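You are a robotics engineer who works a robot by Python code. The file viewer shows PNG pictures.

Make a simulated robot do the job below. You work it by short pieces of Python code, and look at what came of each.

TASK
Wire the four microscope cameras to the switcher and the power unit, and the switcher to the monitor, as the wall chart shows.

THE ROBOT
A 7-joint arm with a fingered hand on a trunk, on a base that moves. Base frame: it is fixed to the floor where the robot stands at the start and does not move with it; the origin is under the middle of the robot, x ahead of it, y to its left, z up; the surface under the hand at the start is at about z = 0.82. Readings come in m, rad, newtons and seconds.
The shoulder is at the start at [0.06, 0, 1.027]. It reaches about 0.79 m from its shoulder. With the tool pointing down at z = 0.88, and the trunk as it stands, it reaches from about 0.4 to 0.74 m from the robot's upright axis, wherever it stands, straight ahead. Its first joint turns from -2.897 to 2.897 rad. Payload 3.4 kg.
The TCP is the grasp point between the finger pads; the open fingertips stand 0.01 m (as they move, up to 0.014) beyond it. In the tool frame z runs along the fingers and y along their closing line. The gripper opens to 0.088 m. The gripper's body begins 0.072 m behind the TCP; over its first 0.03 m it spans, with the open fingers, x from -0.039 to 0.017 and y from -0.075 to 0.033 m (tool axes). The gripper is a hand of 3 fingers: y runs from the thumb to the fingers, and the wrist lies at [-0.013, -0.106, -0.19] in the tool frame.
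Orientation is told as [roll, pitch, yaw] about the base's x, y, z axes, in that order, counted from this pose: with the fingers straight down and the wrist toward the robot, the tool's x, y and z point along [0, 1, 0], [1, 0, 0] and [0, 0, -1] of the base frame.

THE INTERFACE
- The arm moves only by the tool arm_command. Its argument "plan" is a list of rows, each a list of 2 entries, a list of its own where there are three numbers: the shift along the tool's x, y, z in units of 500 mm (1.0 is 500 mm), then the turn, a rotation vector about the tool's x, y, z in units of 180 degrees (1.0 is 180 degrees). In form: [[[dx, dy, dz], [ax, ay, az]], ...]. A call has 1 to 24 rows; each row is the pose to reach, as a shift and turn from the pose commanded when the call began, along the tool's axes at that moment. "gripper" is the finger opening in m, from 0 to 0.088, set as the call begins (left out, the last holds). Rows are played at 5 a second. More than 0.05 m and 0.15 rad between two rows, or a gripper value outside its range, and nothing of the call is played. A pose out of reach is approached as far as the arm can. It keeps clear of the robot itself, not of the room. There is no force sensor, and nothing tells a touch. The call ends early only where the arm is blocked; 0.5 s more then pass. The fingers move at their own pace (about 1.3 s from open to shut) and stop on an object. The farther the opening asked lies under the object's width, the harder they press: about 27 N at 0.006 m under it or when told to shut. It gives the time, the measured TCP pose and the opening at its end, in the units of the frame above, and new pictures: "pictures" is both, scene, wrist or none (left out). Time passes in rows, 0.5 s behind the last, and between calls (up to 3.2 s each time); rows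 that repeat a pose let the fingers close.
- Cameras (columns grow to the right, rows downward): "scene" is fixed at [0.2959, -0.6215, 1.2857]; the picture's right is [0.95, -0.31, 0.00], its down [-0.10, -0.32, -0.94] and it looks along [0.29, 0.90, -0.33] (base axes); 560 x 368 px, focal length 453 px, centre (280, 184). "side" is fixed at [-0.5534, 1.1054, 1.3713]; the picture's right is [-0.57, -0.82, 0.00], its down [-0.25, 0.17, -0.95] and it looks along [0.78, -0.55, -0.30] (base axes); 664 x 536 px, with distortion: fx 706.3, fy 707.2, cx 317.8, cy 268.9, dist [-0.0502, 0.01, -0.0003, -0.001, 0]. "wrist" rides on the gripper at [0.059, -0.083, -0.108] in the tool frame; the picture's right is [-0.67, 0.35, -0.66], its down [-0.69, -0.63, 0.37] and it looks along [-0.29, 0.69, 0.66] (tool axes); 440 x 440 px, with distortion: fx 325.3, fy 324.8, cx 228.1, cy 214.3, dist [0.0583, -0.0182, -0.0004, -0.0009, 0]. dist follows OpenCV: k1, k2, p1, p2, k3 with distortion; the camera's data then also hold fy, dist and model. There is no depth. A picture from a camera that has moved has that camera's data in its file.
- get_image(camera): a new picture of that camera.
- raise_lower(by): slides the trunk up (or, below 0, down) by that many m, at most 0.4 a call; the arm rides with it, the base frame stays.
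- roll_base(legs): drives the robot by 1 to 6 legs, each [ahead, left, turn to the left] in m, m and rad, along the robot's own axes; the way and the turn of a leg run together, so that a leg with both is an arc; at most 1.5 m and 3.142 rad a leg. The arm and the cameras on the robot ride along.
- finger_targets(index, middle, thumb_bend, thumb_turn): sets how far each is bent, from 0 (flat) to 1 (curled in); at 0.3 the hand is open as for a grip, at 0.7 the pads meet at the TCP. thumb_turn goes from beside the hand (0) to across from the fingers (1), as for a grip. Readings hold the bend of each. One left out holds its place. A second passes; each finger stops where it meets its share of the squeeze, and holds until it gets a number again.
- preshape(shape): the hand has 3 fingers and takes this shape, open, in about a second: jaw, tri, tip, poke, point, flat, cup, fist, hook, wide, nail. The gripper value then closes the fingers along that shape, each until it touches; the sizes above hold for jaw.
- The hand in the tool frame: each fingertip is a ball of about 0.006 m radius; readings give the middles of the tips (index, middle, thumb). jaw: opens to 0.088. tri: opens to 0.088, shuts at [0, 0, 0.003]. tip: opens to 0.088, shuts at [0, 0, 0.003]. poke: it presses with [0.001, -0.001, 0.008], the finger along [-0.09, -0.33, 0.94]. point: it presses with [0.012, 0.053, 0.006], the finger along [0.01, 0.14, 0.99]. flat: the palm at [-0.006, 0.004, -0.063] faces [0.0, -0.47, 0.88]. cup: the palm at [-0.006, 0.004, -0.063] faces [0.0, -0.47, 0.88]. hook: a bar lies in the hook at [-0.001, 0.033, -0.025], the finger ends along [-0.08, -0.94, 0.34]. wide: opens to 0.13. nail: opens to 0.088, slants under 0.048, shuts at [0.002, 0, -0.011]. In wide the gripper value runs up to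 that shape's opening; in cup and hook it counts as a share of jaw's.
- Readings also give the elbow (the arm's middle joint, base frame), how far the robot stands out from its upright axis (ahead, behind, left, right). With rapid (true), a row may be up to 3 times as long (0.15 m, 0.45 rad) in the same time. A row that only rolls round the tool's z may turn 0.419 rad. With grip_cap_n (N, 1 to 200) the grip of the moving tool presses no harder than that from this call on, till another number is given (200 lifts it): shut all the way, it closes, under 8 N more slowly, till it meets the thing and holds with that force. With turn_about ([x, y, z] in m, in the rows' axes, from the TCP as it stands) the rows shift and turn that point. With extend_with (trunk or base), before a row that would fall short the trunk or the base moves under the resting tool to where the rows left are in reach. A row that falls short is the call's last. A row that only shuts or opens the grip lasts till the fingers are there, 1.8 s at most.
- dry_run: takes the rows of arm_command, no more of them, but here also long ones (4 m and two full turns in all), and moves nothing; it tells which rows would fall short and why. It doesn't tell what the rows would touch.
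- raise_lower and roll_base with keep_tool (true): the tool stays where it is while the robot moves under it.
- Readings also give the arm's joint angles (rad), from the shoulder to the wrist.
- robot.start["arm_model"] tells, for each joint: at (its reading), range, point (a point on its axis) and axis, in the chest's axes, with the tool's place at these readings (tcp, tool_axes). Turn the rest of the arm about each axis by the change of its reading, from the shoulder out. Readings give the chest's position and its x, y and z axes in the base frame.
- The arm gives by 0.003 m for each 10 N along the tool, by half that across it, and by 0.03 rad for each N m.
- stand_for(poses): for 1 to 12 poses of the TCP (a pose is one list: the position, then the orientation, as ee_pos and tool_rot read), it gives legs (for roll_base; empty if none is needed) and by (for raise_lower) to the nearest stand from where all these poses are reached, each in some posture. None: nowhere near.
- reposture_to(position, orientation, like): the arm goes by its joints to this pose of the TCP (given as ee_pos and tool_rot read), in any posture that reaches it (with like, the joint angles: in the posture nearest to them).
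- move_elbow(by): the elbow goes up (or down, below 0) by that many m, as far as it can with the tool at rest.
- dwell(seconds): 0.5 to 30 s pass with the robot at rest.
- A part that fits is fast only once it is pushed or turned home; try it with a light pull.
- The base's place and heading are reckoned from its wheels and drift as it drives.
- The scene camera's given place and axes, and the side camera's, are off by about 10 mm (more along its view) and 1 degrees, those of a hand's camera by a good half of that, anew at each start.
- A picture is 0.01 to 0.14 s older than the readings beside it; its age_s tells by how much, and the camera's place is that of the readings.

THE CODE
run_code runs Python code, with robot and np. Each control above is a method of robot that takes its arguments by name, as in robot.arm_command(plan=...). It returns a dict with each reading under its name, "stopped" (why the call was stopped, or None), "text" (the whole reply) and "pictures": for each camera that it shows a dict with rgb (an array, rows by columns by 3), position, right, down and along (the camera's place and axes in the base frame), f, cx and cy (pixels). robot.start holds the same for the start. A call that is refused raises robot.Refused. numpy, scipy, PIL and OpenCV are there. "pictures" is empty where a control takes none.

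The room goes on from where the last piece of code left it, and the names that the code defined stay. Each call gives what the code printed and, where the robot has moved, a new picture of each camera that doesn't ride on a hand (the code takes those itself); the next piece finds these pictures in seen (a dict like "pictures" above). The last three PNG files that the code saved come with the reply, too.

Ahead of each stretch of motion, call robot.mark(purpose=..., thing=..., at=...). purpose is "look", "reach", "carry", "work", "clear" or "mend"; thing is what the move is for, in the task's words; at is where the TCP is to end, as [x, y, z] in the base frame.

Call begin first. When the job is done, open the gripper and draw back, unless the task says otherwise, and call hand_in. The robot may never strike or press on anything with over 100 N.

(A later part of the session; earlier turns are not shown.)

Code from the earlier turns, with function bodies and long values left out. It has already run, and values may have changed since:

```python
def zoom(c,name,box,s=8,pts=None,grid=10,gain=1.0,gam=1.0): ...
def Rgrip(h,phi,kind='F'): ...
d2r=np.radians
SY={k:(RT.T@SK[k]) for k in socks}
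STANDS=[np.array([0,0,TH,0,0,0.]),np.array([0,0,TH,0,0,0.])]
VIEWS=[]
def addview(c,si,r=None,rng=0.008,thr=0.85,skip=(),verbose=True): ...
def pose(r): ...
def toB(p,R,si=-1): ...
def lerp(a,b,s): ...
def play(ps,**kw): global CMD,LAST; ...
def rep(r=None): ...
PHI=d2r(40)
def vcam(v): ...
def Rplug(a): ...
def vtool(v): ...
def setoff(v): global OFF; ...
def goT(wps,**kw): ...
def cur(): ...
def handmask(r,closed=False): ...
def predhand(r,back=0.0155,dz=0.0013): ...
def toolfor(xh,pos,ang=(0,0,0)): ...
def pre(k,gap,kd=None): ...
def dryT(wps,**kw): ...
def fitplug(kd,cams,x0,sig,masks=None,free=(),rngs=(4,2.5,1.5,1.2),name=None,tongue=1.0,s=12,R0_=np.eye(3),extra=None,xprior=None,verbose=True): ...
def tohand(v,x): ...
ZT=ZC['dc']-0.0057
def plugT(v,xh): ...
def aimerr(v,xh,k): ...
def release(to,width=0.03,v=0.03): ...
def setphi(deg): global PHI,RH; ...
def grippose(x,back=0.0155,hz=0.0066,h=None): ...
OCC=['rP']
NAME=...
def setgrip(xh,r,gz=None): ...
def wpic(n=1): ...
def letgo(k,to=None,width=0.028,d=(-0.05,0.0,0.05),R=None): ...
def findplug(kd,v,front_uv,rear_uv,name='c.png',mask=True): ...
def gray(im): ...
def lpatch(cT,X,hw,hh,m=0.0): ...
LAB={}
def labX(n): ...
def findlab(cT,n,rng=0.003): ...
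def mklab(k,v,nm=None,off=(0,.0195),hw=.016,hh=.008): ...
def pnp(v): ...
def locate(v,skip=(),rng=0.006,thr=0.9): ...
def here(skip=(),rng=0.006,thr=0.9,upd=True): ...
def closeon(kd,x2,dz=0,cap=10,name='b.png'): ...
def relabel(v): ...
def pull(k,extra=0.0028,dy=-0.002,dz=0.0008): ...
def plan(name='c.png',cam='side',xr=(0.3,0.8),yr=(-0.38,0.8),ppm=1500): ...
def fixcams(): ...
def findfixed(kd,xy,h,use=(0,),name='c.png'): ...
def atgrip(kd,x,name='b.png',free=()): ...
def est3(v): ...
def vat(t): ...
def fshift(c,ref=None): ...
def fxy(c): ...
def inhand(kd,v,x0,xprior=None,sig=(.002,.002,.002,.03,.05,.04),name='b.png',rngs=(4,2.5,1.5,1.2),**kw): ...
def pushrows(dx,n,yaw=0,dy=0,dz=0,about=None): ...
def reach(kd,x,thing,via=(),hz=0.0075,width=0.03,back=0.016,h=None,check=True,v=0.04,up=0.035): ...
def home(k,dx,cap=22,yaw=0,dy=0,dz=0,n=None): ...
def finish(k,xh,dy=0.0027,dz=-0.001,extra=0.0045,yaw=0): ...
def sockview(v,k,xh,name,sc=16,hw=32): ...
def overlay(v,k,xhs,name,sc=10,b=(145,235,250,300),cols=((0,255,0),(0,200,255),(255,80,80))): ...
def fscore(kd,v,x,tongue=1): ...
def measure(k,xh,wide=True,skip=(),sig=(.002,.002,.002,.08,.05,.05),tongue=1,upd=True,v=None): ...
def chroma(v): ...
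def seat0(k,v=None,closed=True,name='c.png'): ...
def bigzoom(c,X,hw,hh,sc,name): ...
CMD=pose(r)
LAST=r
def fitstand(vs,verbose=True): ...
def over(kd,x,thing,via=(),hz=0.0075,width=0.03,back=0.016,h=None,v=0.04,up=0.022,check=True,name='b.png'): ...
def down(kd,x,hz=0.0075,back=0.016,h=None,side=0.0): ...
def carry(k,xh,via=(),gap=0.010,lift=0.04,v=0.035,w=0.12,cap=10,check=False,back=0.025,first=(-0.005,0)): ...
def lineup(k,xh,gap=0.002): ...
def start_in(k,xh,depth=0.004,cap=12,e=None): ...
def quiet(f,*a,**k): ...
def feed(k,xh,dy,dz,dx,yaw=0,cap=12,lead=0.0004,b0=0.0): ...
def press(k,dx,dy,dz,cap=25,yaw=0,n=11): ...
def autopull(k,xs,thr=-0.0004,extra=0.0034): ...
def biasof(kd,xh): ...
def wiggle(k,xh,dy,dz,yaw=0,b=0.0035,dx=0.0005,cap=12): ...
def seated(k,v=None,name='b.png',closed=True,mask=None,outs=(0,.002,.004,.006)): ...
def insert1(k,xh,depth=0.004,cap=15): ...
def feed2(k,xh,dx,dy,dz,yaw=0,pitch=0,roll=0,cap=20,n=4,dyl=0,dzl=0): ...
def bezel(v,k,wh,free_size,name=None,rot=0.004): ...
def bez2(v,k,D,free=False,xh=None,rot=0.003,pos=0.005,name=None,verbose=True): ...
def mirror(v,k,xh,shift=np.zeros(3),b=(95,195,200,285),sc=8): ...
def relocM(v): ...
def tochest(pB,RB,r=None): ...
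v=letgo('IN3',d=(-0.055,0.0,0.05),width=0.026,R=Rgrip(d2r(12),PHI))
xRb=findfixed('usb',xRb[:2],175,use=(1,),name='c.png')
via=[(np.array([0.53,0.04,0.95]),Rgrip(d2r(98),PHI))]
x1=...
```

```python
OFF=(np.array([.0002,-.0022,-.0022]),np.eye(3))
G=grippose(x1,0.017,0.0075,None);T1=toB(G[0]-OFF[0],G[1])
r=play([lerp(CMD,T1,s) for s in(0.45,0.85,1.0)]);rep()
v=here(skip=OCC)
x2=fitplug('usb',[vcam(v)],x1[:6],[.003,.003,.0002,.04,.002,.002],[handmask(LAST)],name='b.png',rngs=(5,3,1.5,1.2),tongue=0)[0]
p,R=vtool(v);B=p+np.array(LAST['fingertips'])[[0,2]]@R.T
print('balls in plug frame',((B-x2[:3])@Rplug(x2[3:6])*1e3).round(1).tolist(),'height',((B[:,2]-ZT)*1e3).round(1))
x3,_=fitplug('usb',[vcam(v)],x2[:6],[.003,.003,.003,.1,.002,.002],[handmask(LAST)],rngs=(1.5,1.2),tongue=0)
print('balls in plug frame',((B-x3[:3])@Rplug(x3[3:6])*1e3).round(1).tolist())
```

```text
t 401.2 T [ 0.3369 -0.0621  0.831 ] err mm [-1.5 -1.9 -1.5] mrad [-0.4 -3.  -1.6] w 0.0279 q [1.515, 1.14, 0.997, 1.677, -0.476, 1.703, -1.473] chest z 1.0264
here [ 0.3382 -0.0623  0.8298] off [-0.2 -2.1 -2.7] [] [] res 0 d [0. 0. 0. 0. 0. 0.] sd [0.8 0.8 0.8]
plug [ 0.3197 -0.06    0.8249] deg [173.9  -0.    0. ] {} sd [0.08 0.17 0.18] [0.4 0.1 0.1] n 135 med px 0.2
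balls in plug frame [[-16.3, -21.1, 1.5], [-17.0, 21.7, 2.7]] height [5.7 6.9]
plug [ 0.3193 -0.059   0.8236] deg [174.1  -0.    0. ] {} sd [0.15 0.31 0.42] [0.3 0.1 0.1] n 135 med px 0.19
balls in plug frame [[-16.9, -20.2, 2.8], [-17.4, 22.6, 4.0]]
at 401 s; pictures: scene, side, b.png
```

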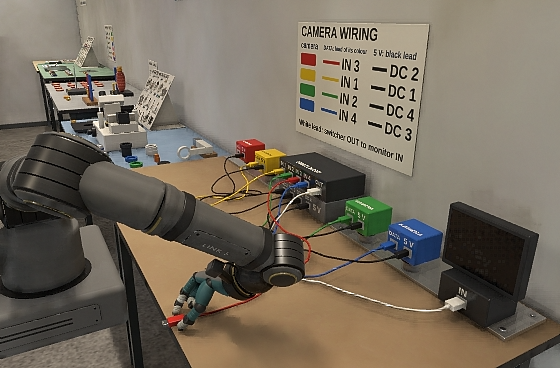

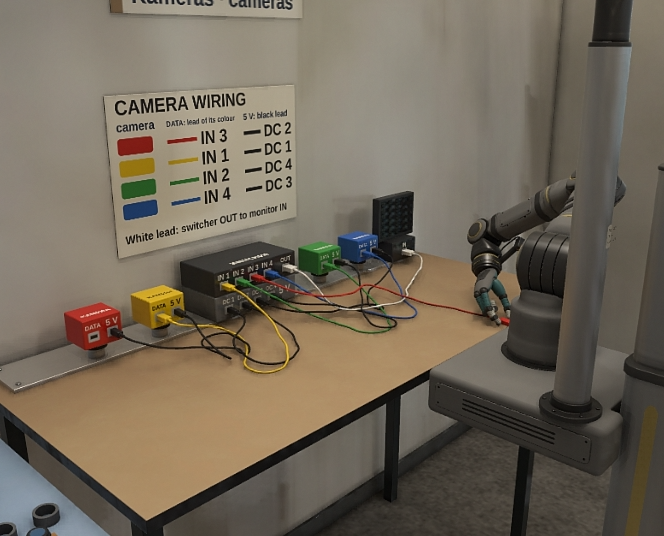

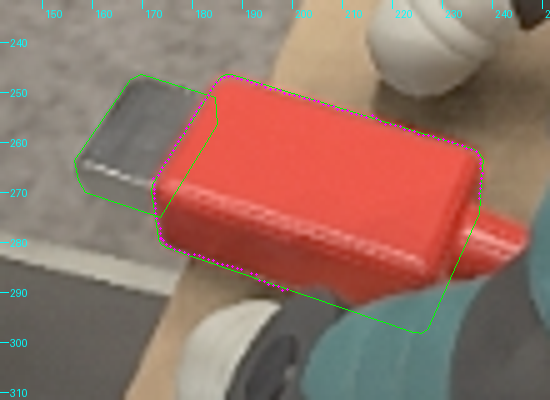

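```python
xh=closeon('usb',x2,dz=-0.0003,side=-0.001,cap=11)
xh=inhand('usb',VIEWS[-1],np.r_[0.0105,0.0008,0.0175,0,0,0],sig=(.002,.002,.002,.08,.05,.05),rngs=(4,2.5,1.5,1.2),name='c.png',tongue=0)
c0=cur()
WP=[(c0[0]+[0.02,0.004,0.055],Rgrip(d2r(168),PHI)),(np.array([0.47,0.08,0.94]),Rgrip(d2r(105),PHI)),(np.array([0.60,0.26,0.955]),Rgrip(d2r(35),PHI))]
for p,R in WP: 
    w=p+R@np.array([-0.013,-0.106,-0.19]);print(w.round(3),np.linalg.norm(w-[0.152,0.13,1.027]).round(3))
dryT(WP,v=0.035,w=0.12)
```

```text
t 402.1 T [ 0.3396 -0.0586  0.8304] err mm [ 1.   0.6 -1.8] mrad [-0.4 -3.  -1.6] w 0.0076 q [1.515, 1.14, 0.998, 1.682, -0.476, 1.7, -1.468] chest z 1.0264
[[-0.0008, 0.012, 0.0042], [-0.007, -0.0033, -0.0406], [0.0001, -0.0124, 0.0028]] [0.6 0.  3.9]
here [ 0.3385 -0.0603  0.8304] off [-0.2 -2.1 -2.7] [] [] res 0 d [0. 0. 0. 0. 0. 0.] sd [0.8 0.8 0.8]
plug [ 0.319  -0.0599  0.8249] deg [176.7  -0.1   0.8] {} sd [0.07 0.11 0.14] [0.4 0.4 1. ] n 147 med px 0.19
 in hand [ 0.0108 -0.0014  0.017 ] [ 1.9 -0.2  0.8] balls [[-17.6, -12.8, 2.0], [-17.1, 11.6, 3.3]] {'g': array([-0.0173,  0.    ,  0.0027]), 'z': np.float64(0.003480936234604163)}
plug [ 0.0107 -0.0014  0.017 ] deg [1.7 0.3 1. ] {} sd [0.2  0.27 0.33] [0.8 1.3 1.6] n 92 med px 0.21
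 balls in plug [[-17.5, -12.8, 1.9], [-17.1, 11.6, 3.2]] y img -1.50 read -0.20 [0.92 0.9 ] prior res [0.01]
[ 0.47  -0.189  1.017] 0.451
[ 0.403 -0.08   1.072] 0.33
[0.427 0.268 1.087] 0.314
22 every row is in reach
fingertips at the last pose, as now bent (base frame): [[0.552, 0.359, 0.953], [0.517, 0.344, 0.982], [0.534, 0.376, 0.954]]
at 402 s; pictures: scene, side, b.png, c.png
```

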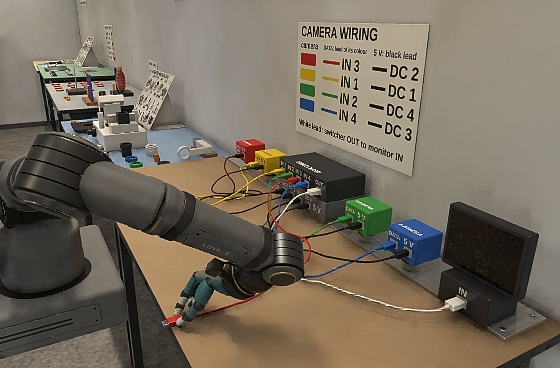

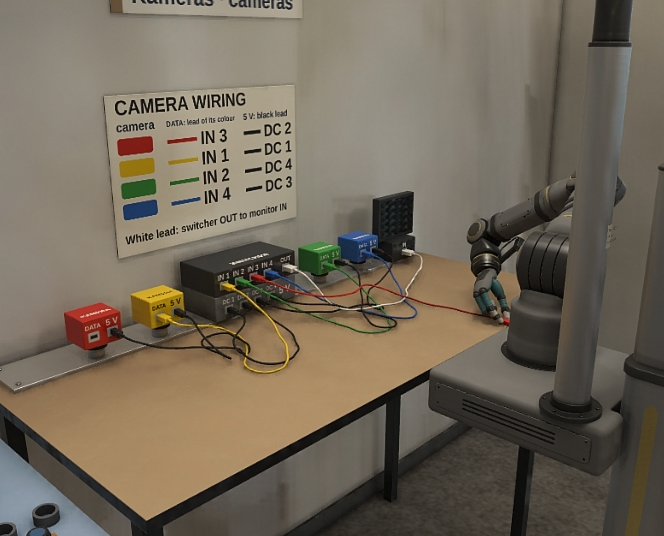

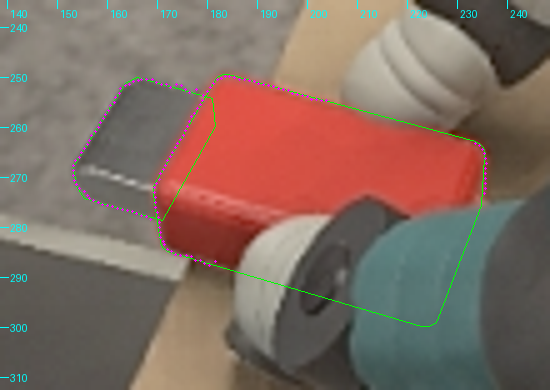

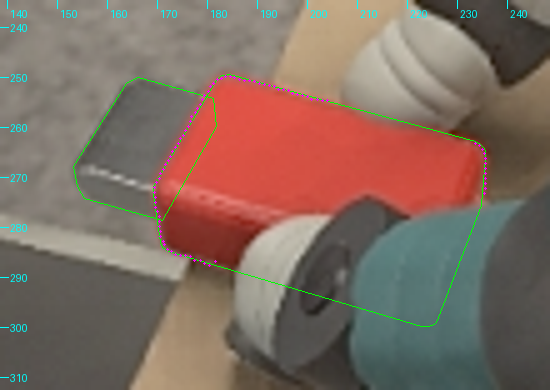

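```python
xc=xh.copy(); xc[4]=xh[4]+d2r(-5)
robot.mark(purpose='carry',thing=NAME['rD'],at=toB(*toolfor(xc,pre('rD',0.01)))[0].tolist())
r=goT(WP,v=0.035,w=0.12,grip_cap_n=18);print(r['fingertips'],np.degrees(predhand(r)[3:]).round(1))
v=here(skip=OCC);zoom(v['c'],'a.png',(0,0,440,440),2.5,grid=20)
```

```text
t 407.2 T [0.5998 0.2608 0.9576] err mm [-0.4 -1.3 -0.1] mrad [-3.  -1.   0.2] w 0.0113 q [0.688, 0.339, 1.271, 2.225, 1.424, -0.838, -0.148] chest z 1.0265
[[-0.0006, 0.0097, 0.0029], [-0.0072, -0.0012, -0.0492], [0.001, -0.0111, 0.0029]] [-3.3  0.   2.9]
here [0.5998 0.2601 0.9566] off [-0.4 -2.  -1.1] [] ['LIN2', 'LIN3', 'LIN4', 'LOUT', 'LDC1', 'LDC2', 'LDC3', 'LDC4', 'LgD', 'LgP', 'LbD', 'LbP', 'L5V'] res 0.52 d [-0.9 -1.2 -1.8 -0.8  0.8  0.1] sd [0.32 0.35 0.2 ]
at 407 s; pictures: scene, side, a.png
```

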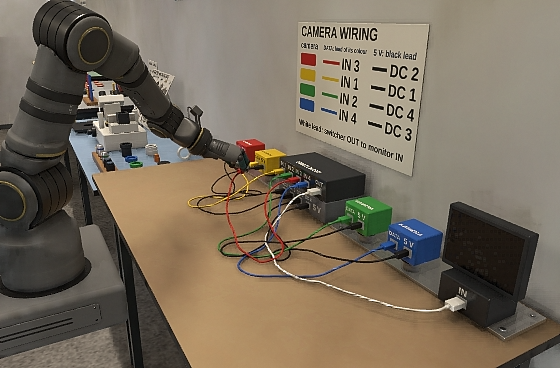

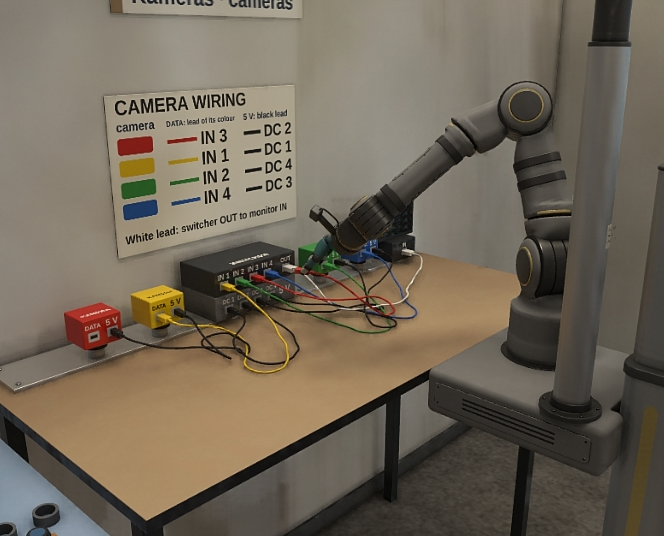

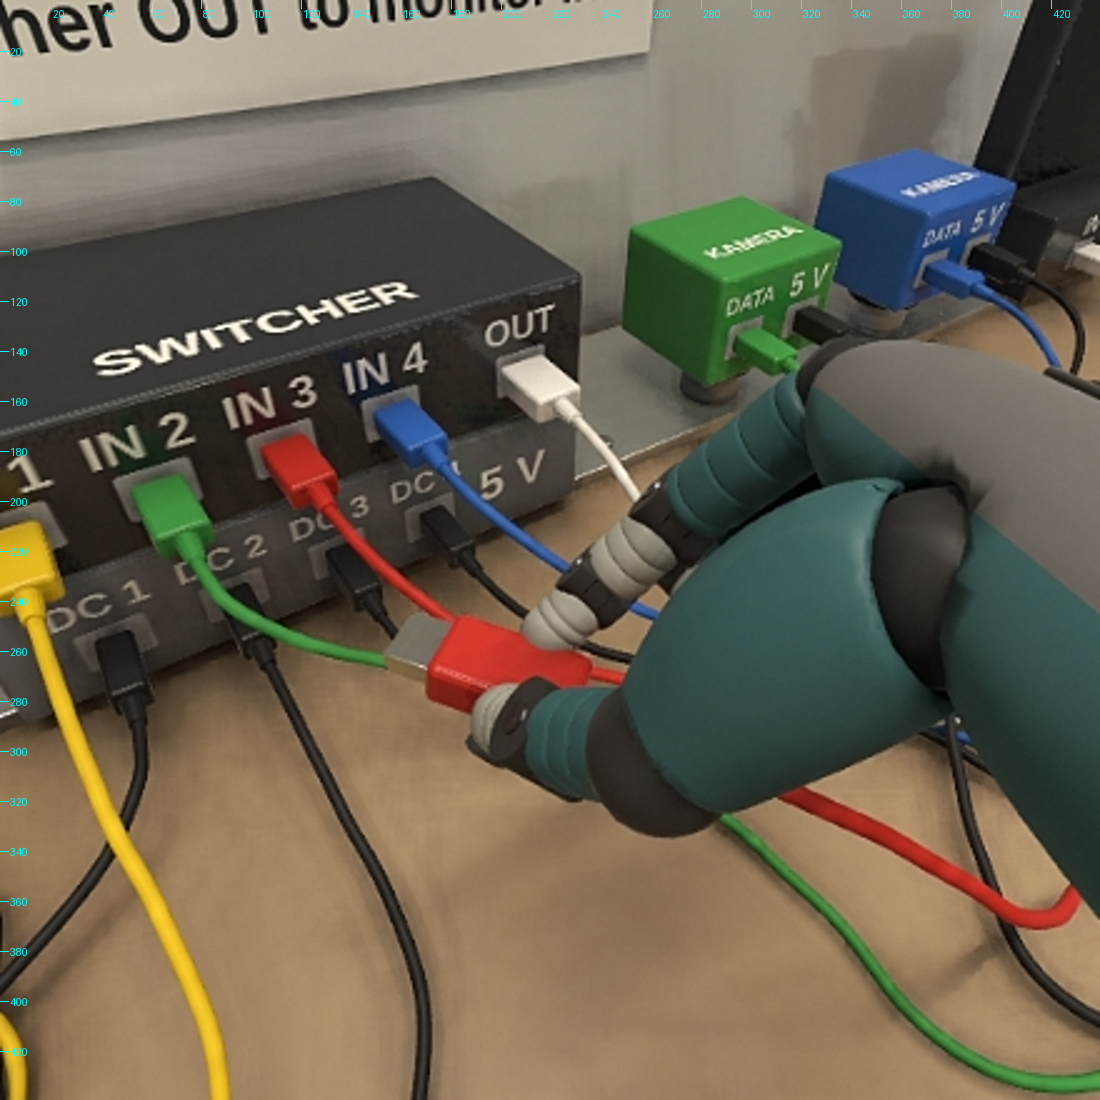

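```python
cs_=robot.get_image(camera='scene')['pictures']['scene'];zoom(cs_,'a.png',(200,160,350,290),8,grid=20)
cd_=robot.get_image(camera='side')['pictures']['side'];zoom(cd_,'b.png',(240,250,440,350),7,grid=20)
```

```text
at 407 s; pictures: a.png, b.png
```

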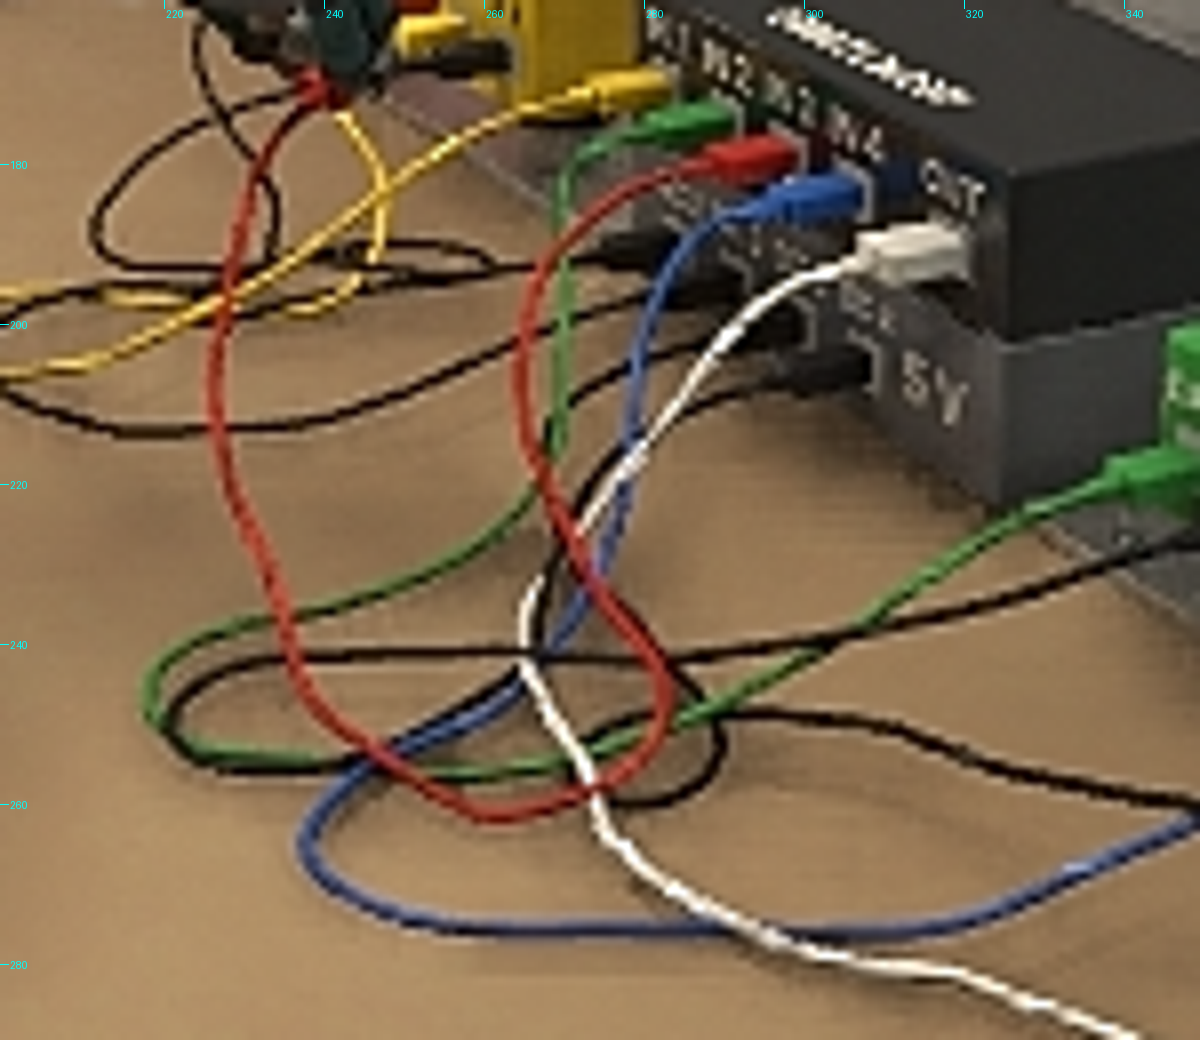

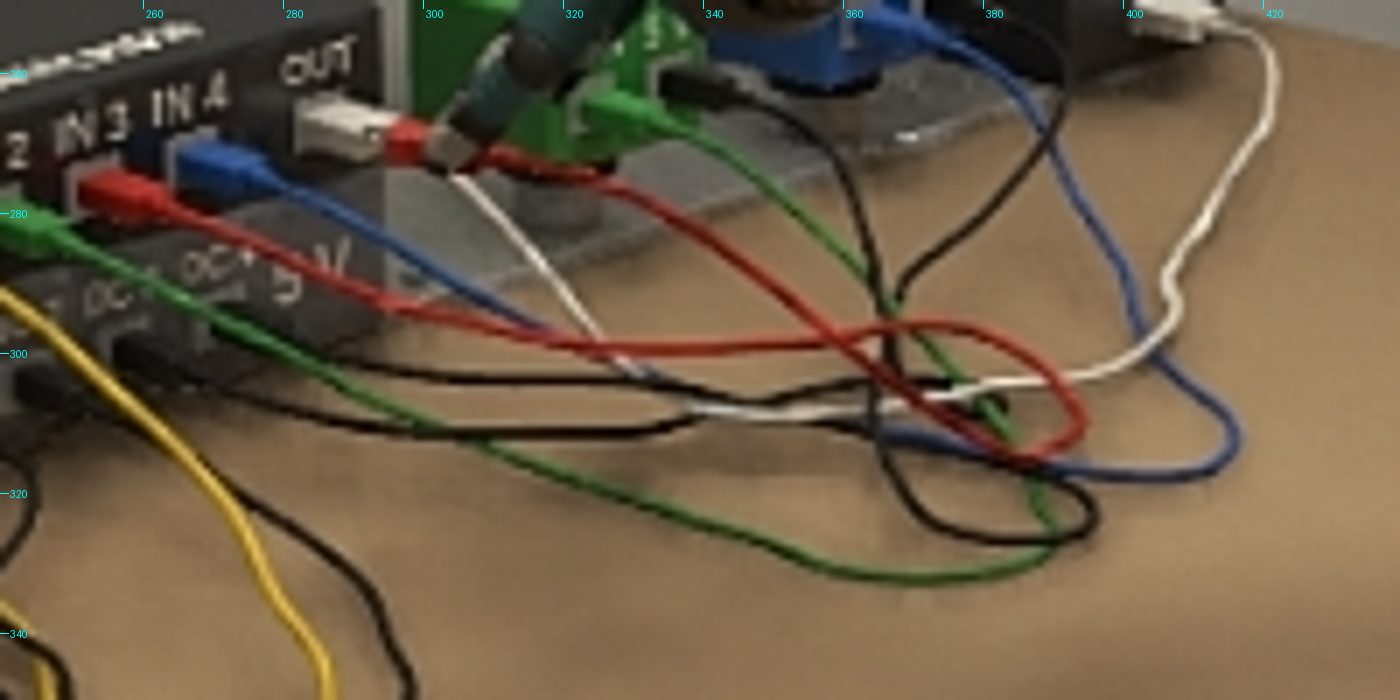

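```python
r=robot.roll_base(legs=[[-0.005,0.345,0.0]]);print(r['stopped'],r['robot x, y, heading'],r['fingertips'])
STANDS.append(STANDS[-1].copy()); CMD=pose(r); LAST=r; OFF=(np.zeros(3),np.eye(3))
v=addview(wpic(),len(STANDS)-1,r,rng=0.015,skip=OCC)
cT=vcam(v);v['l']={}
for n in LAB:
    f_=findlab(cT,n,0.012)
    if f_: 
        print(n,round(f_[1],2),round(f_[2]*1e3,1),round(f_[3]*1e3,1),round(f_[4],2))
        if f_[1]>0.8: v['l'][n]=f_[0]
zoom(v['c'],'a.png',(0,0,440,440),2.5,pts=list(v['o'].values())+list(v['l'].values()),grid=20)
```

```text
None [0.001, 0.4752, 0.178] [[0.0016, 0.0094, 0.0034], [-0.0072, -0.0012, -0.0492], [0.0024, -0.012, 0.0022]]
rD q0.99 dy-1.3 dz-0.0 px/mm 0.93 | 
LrD 0.98 -1.2 0.1 1.02
LrP 0.98 -1.4 -0.1 0.96
LyD 0.96 -2.0 -0.5 0.73
LyP 0.94 -2.4 -0.7 0.65
LIN1 0.92 -4.2 -0.9 0.49
LIN2 0.91 -4.9 -1.0 0.44
LIN3 0.9 -5.6 -1.1 0.4
LIN4 0.85 -6.4 -1.2 0.37
LOUT 0.87 -7.8 -1.6 0.32
LDC1 0.91 -4.4 -1.5 0.42
LDC2 0.65 -4.8 -1.8 0.38
LDC3 0.59 -5.8 -1.9 0.35
LDC4 0.68 -6.7 -1.9 0.32
L5V 0.77 -7.2 -2.4 0.28
at 410 s; pictures: scene, side, a.png
```

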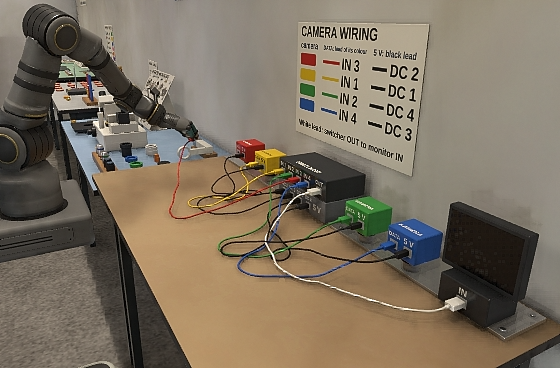

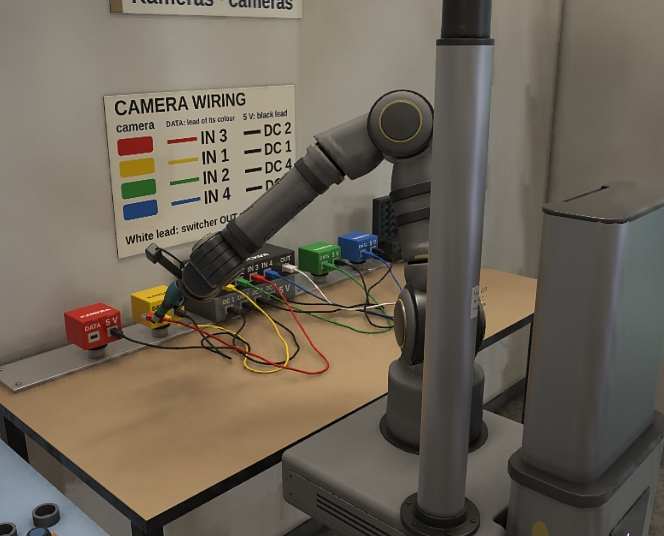

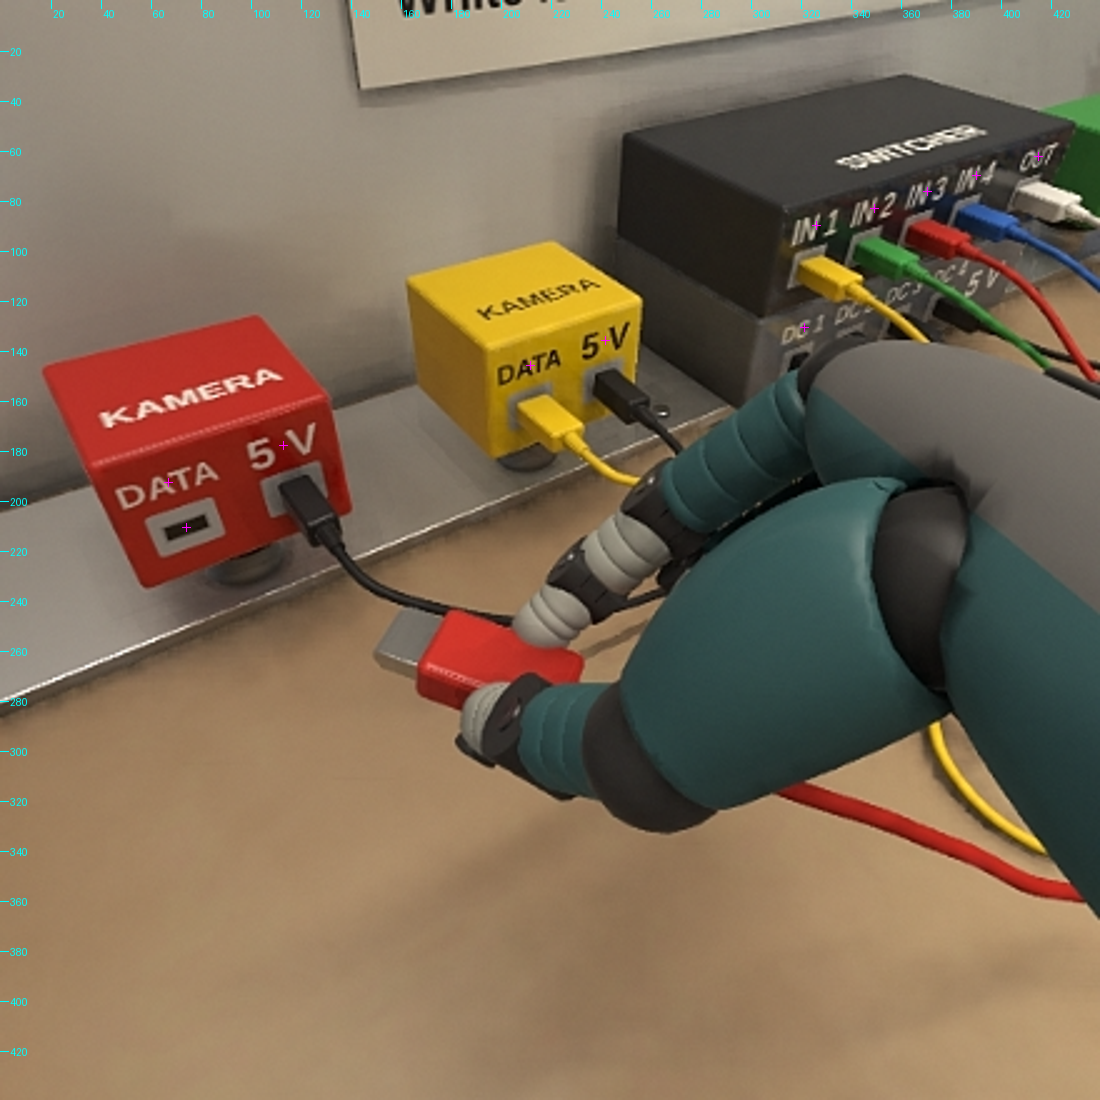

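```python
fitstand([v]);setoff(v);print(OFF[0],vtool(v)[0])
vL=v
C=[quiet(inhand,'usb',v,xc,sig=(.002,.002,.002,.08,.06,.05),rngs=rg,name=None) for rg in((1.5,1.2),(7,5,3,1.5,1.2))]
print([round(fscore('usb',v,x,1),2) for x in C])
xh=inhand('usb',v,C[int(np.argmax([fscore('usb',v,x,1) for x in C]))],sig=(.002,.002,.002,.08,.06,.05),rngs=(1.5,1.2),name='c.png')
for k in ('rP','yD','yP','IN1','IN2','IN3','IN4'): seated(k,v,closed=True,outs=(0,.002),name='a.png' if k=='IN1' else None)
T1=toolfor(xh,pre('rD',0.010));Tp=toolfor(xh,pre('rD',-0.016))
WP=[(T1[0]+[-0.035,-0.004,0.016],lerp(cur(),T1,0.85)[1]),(T1[0]+[-0.012,0,0.001],T1[1]),T1]
dryT(WP+[Tp])
w=Tp[0]+Tp[1]@np.array([-0.013,-0.106,-0.19]);print(w,np.linalg.norm(w-[0.148,0.464,1.027]))
```

```text
stand [-0.0063  0.0035  0.1738  0.      0.0001 -0.    ] sd [1.2503 0.9714 1.6701] max res 0.7223765666880885 [array([-0.5, -0.1, -0. , -0. ,  0.2,  0.2])]
[-0.0007 -0.0007  0.0009] [0.5928 0.602  0.9566]
[np.float64(0.06), np.float64(0.74)]
plug [ 0.0149 -0.0015  0.0145] deg [ 2.1 -8.  -0.3] {} sd [0.1  0.19 0.28] [0.4 0.6 1.4] n 148 med px 0.14
 balls in plug [[-17.6, -10.3, 1.8], [-16.9, 11.1, 3.2]] y img -0.41 read -1.30 [0.94 0.95] prior res [-0.05]
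 seat rP face - panel mm [-0.09  0.08  0.04] deg [ 0.8 -0.2  0.5] score 0.86
 seat yD face - panel mm [-0.67  0.04 -0.03] deg [-0.1  0.5  2.8] score 0.84
 seat yP face - panel mm [ 0.09  0.06 -0.15] deg [-2.3 -1.   2.5] score 0.94
 seat IN1 face - panel mm [-0.18  0.18 -0.15] deg [-1.4 -0.4  0.1] score 0.9
 seat IN2 face - panel mm [-0.24  0.1  -0.11] deg [-1.2 -0.1  0.7] score 0.78
 seat IN3 face - panel mm [ 0.1   0.03 -0.12] deg [ 0.3  1.2 -1.8] score 0.83
 seat IN4 face - panel mm [ 0.17  0.17 -0.32] deg [ 0.7  0.5 -3.2] score 0.85
7 every row is in reach
fingertips at the last pose, as now bent (base frame): [[0.624, 0.749, 0.885], [0.586, 0.756, 0.923], [0.62, 0.77, 0.885]]
[0.6334 0.7463 1.0361] 0.5616123710926366
at 410 s; pictures: scene, side, c.png, a.png
```

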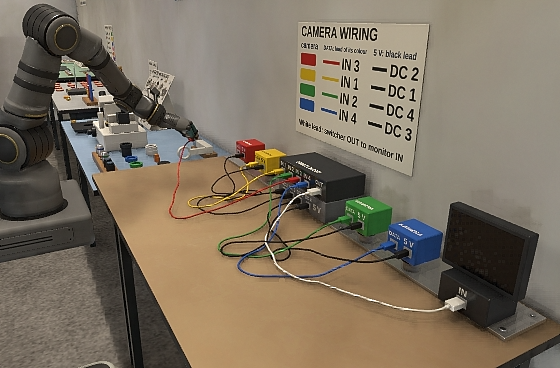

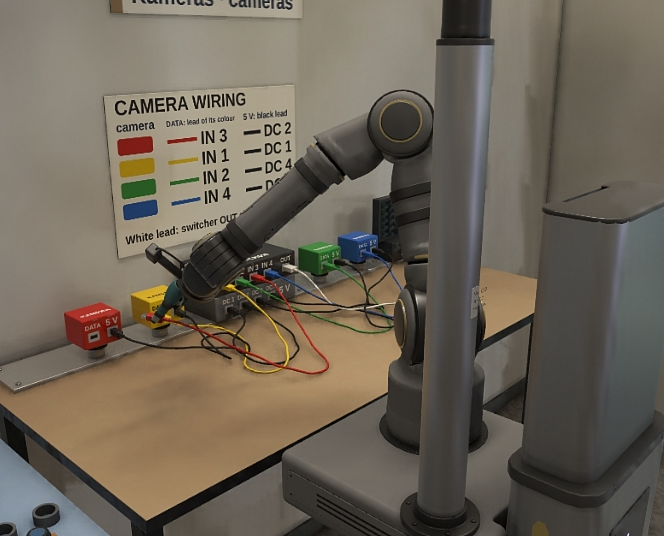

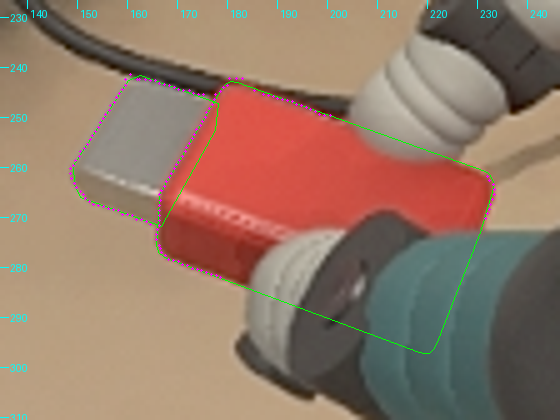

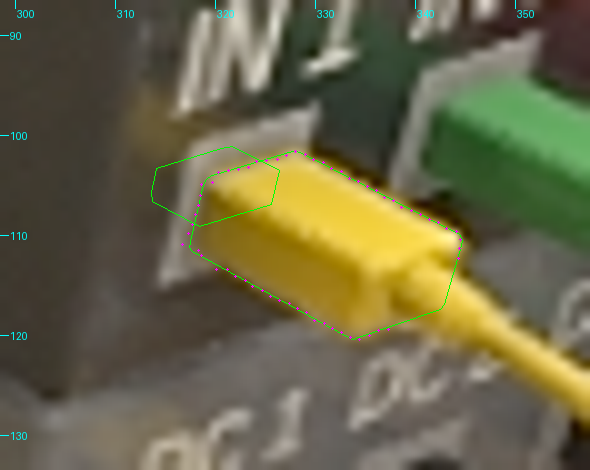

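```python
OFF=(np.array([-0.0003,-0.0007,0.0002]),np.eye(3))
r=goT(WP,v=0.035,w=0.12,grip_cap_n=18);print(r['fingertips'])
xh=measure('rD',xh)
```

```text
t 412.4 T [0.7204 0.6343 0.8858] err mm [-0.4 -2.5  0.2] mrad [1.8 5.8 2.9] w 0.0111 q [-0.187, 1.182, 0.815, 0.939, 1.553, -1.557, -0.351] chest z 1.0271
[[0.0016, 0.0094, 0.0034], [-0.0072, -0.0012, -0.0492], [0.0029, -0.0115, 0.0025]]
here [0.7205 0.6349 0.8862] off [-0.3 -1.8  0.6] ['rD'] ['LrD', 'LrP'] res 0.17 d [-1.  -0.2 -0.1 -0.2  0.6  0.3] sd [0.23 0.23 0.35]
 scores [0.67 0.68 0.68]
plug [ 0.0159 -0.0015  0.014 ] deg [  1.7 -10.6   4.1] {} sd [0.1  0.19 0.27] [0.5 0.6 1.4] n 142 med px 0.16
 balls in plug [[-18.1, -10.2, 2.4], [-16.8, 10.7, 2.2]] y img -0.50 read -1.05 [0.91 0.94] prior res [-0.01]
 tip - socket mm [-9.43 -1.16  1.6 ] plug deg [-0.2 -2.3  4.5]
at 412 s; pictures: scene, side, b.png, a.png
```

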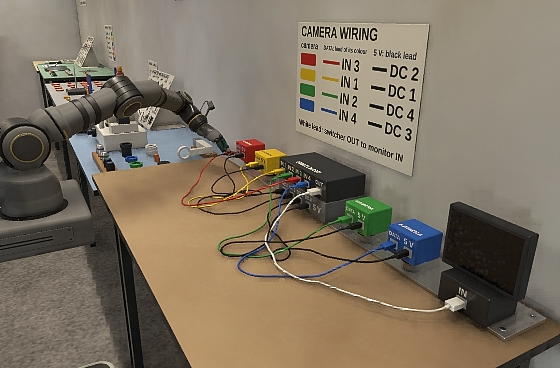

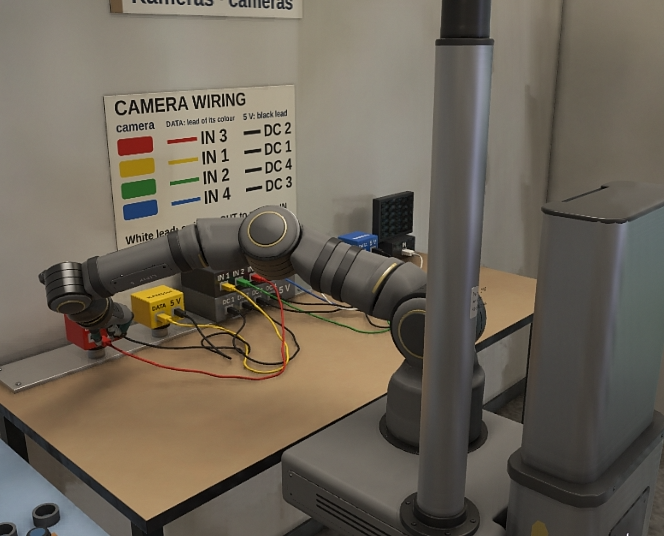

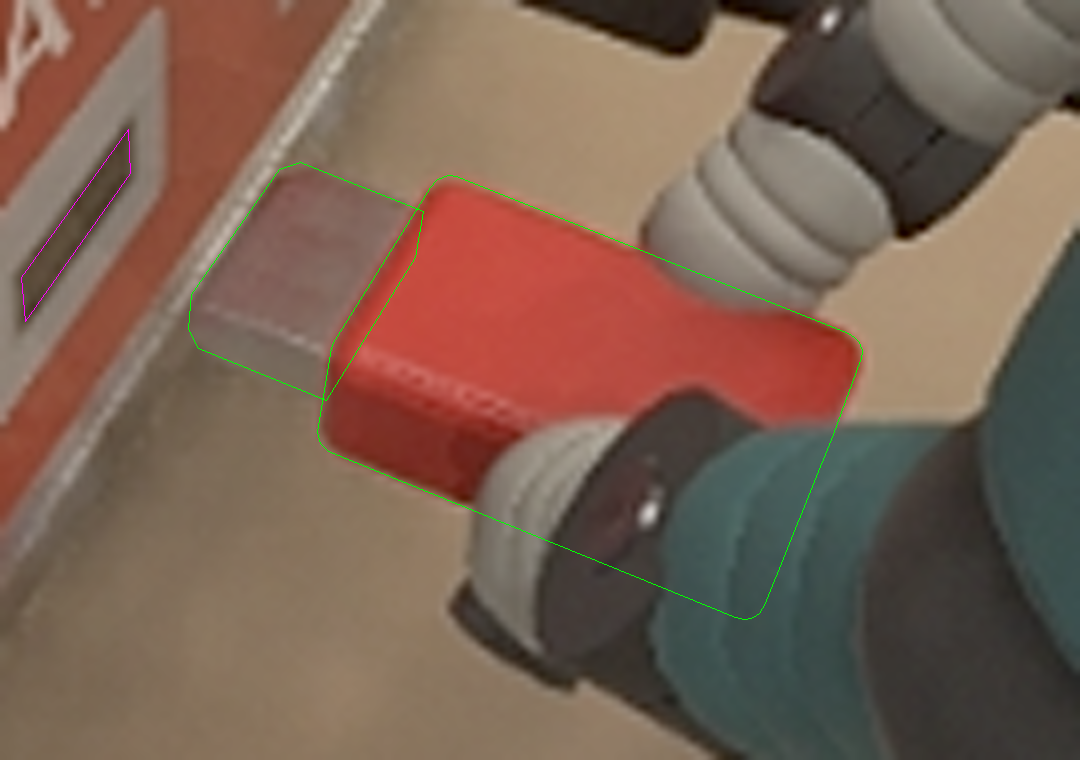

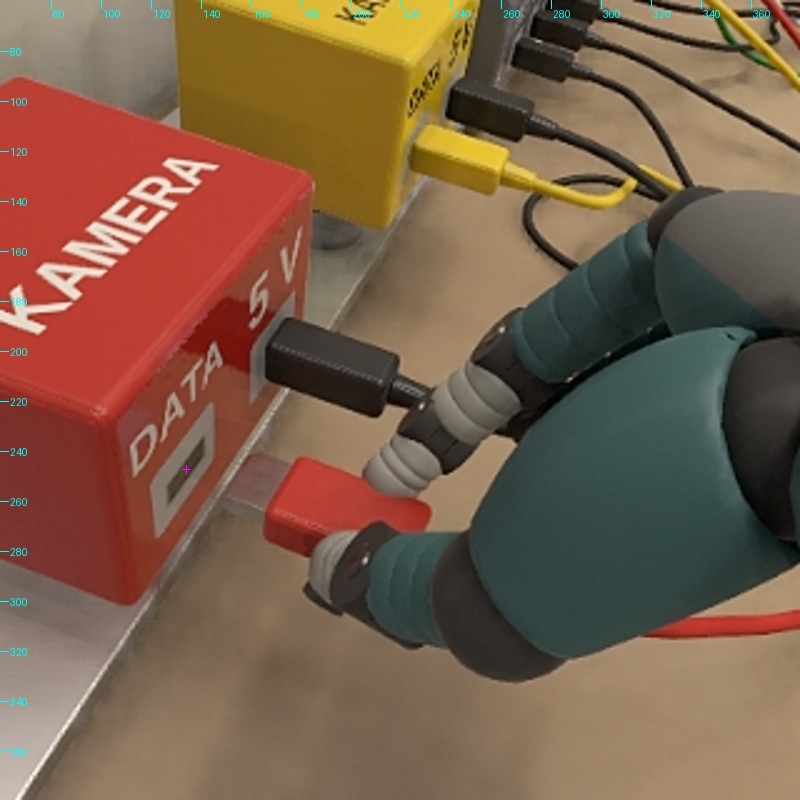

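```python
Tp=toolfor(xh,pre('rD',-0.016));dryT([toolfor(xh,pre('rD',0.002)),Tp])
Tp=toolfor(xh,pre('rD',-0.022));dryT([toolfor(xh,pre('rD',0.002)),Tp])
vR1=VIEWS[-1]
for k in ('rP','yD','yP'): seated(k,vR1,closed=True,outs=(0,.002),name='a.png' if k=='yD' else None)
for n in ('LyD','LyP'): print(findlab(vcam(vR1),n,0.003))
```

```text
1 every row is in reach
fingertips at the last pose, as now bent (base frame): [[0.623, 0.75, 0.886], [0.586, 0.76, 0.924], [0.62, 0.772, 0.885]]
3 would fall short: row 3 (row 3: the arm is stretched; short by 0.005 m and 0.0 rad; no clear posture reaches the last pose from here; it does with the base 0.1 m ahead and 0.0 to the left; it does with the tool turned by [0.175, -0.157, 0.105] rad about the base axes; with extend_with the robot looks for a place from which the rows are in reach)
fingertips at the last pose, as now bent (base frame): [[0.629, 0.751, 0.885], [0.592, 0.761, 0.924], [0.626, 0.773, 0.885]]
 seat rP face - panel mm [-0.01  0.24  0.16] deg [ 0.3  0.  -1.1] score 0.95
 seat yD face - panel mm [ 0.09  0.04 -0.25] deg [-0.3  0.2  1.9] score 0.96
 seat yP face - panel mm [-0.01  0.16 -0.2 ] deg [-3.4 -0.1  2. ] score 0.83
(array([230.0305,  93.4862]), 0.5946579575538635, np.float64(0.0007381254946812987), np.float64(4.4254250824451446e-05), np.float64(0.2892171393656052))
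(array([244.1962,  74.9029]), 0.6631953716278076, np.float64(0.0013843832835555077), np.float64(0.0003648095205426216), np.float64(0.2291987227423737))
at 412 s; pictures: scene, side, a.png
```

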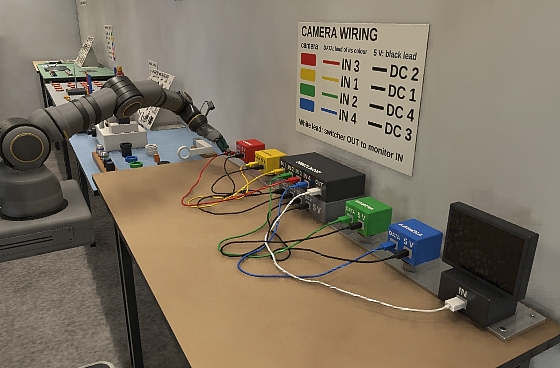

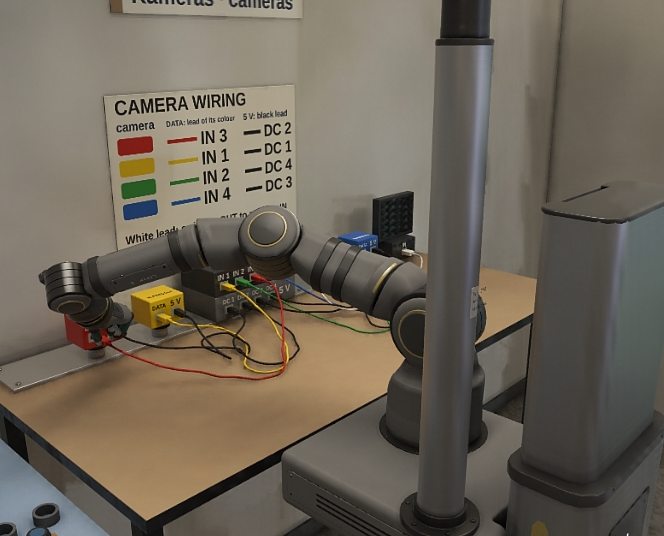

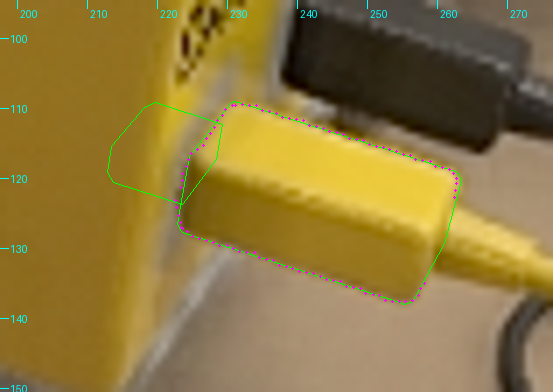

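```python
ang=(0,d2r(-1.5),d2r(1.0))
def toolfor_tip(xh,tip,ang):
    return toolfor(xh,np.array(tip)-Rplug(ang)[:,0]*0.009,ang)
dryT([toolfor_tip(xh,SY['rD']+[-0.0025,0,0],ang),toolfor_tip(xh,SY['rD']+[0.020,0,0],ang)])
robot.mark(purpose='work',thing='plug in: '+NAME['rD'],at=toB(*toolfor(xh,SY['rD']))[0].tolist())
r=goT([toolfor_tip(xh,SY['rD']+[-0.0028,0,0],ang)],v=0.005,w=0.05);print(r['fingertips'])
xh=measure('rD',xh,sig=(.001,.001,.001,.02,.02,.02)); vR2=VIEWS[-1]
seated('rP',vR2,closed=True,outs=(0,.002),name=None)
sockview(vR2,'rD',xh,'c.png',14)
```

```text
1 every row is in reach
fingertips at the last pose, as now bent (base frame): [[0.627, 0.75, 0.885], [0.589, 0.76, 0.922], [0.624, 0.772, 0.885]]
t 413.3 T [0.7278 0.637  0.8865] err mm [ 0.3 -1.   2. ] mrad [1.3 2.9 0.7] w 0.0111 q [-0.26, 1.246, 0.782, 0.792, 1.529, -1.593, -0.433] chest z 1.0271
[[0.0016, 0.0094, 0.0034], [-0.0072, -0.0012, -0.0492], [0.0029, -0.0115, 0.0025]]
here [0.7272 0.6363 0.8853] off [-0.3 -1.7  0.8] ['rD'] ['LrD', 'LrP'] res 0.2 d [-1.   0.8 -0.   0.4  0.3  0.2] sd [0.24 0.22 0.36]
 scores [0.72 0.72 0.72]
plug [ 0.0159 -0.0013  0.0141] deg [  1.4 -10.2   4.3] {} sd [0.08 0.16 0.23] [0.4 0.5 0.9] n 146 med px 0.14
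 balls in plug [[-18.1, -10.1, 2.4], [-16.9, 10.8, 2.2]] y img -0.50 read -1.05 [0.88 0.93] prior res [0.04]
 tip - socket mm [-2.73 -0.12  0.12] plug deg [-0.4 -1.2  1.2]
 seat rP face - panel mm [ 0.13 -0.09 -0.12] deg [-0.   0.3 -0.8] score 0.97
at 413 s; pictures: scene, side, b.png, a.png, c.png
```

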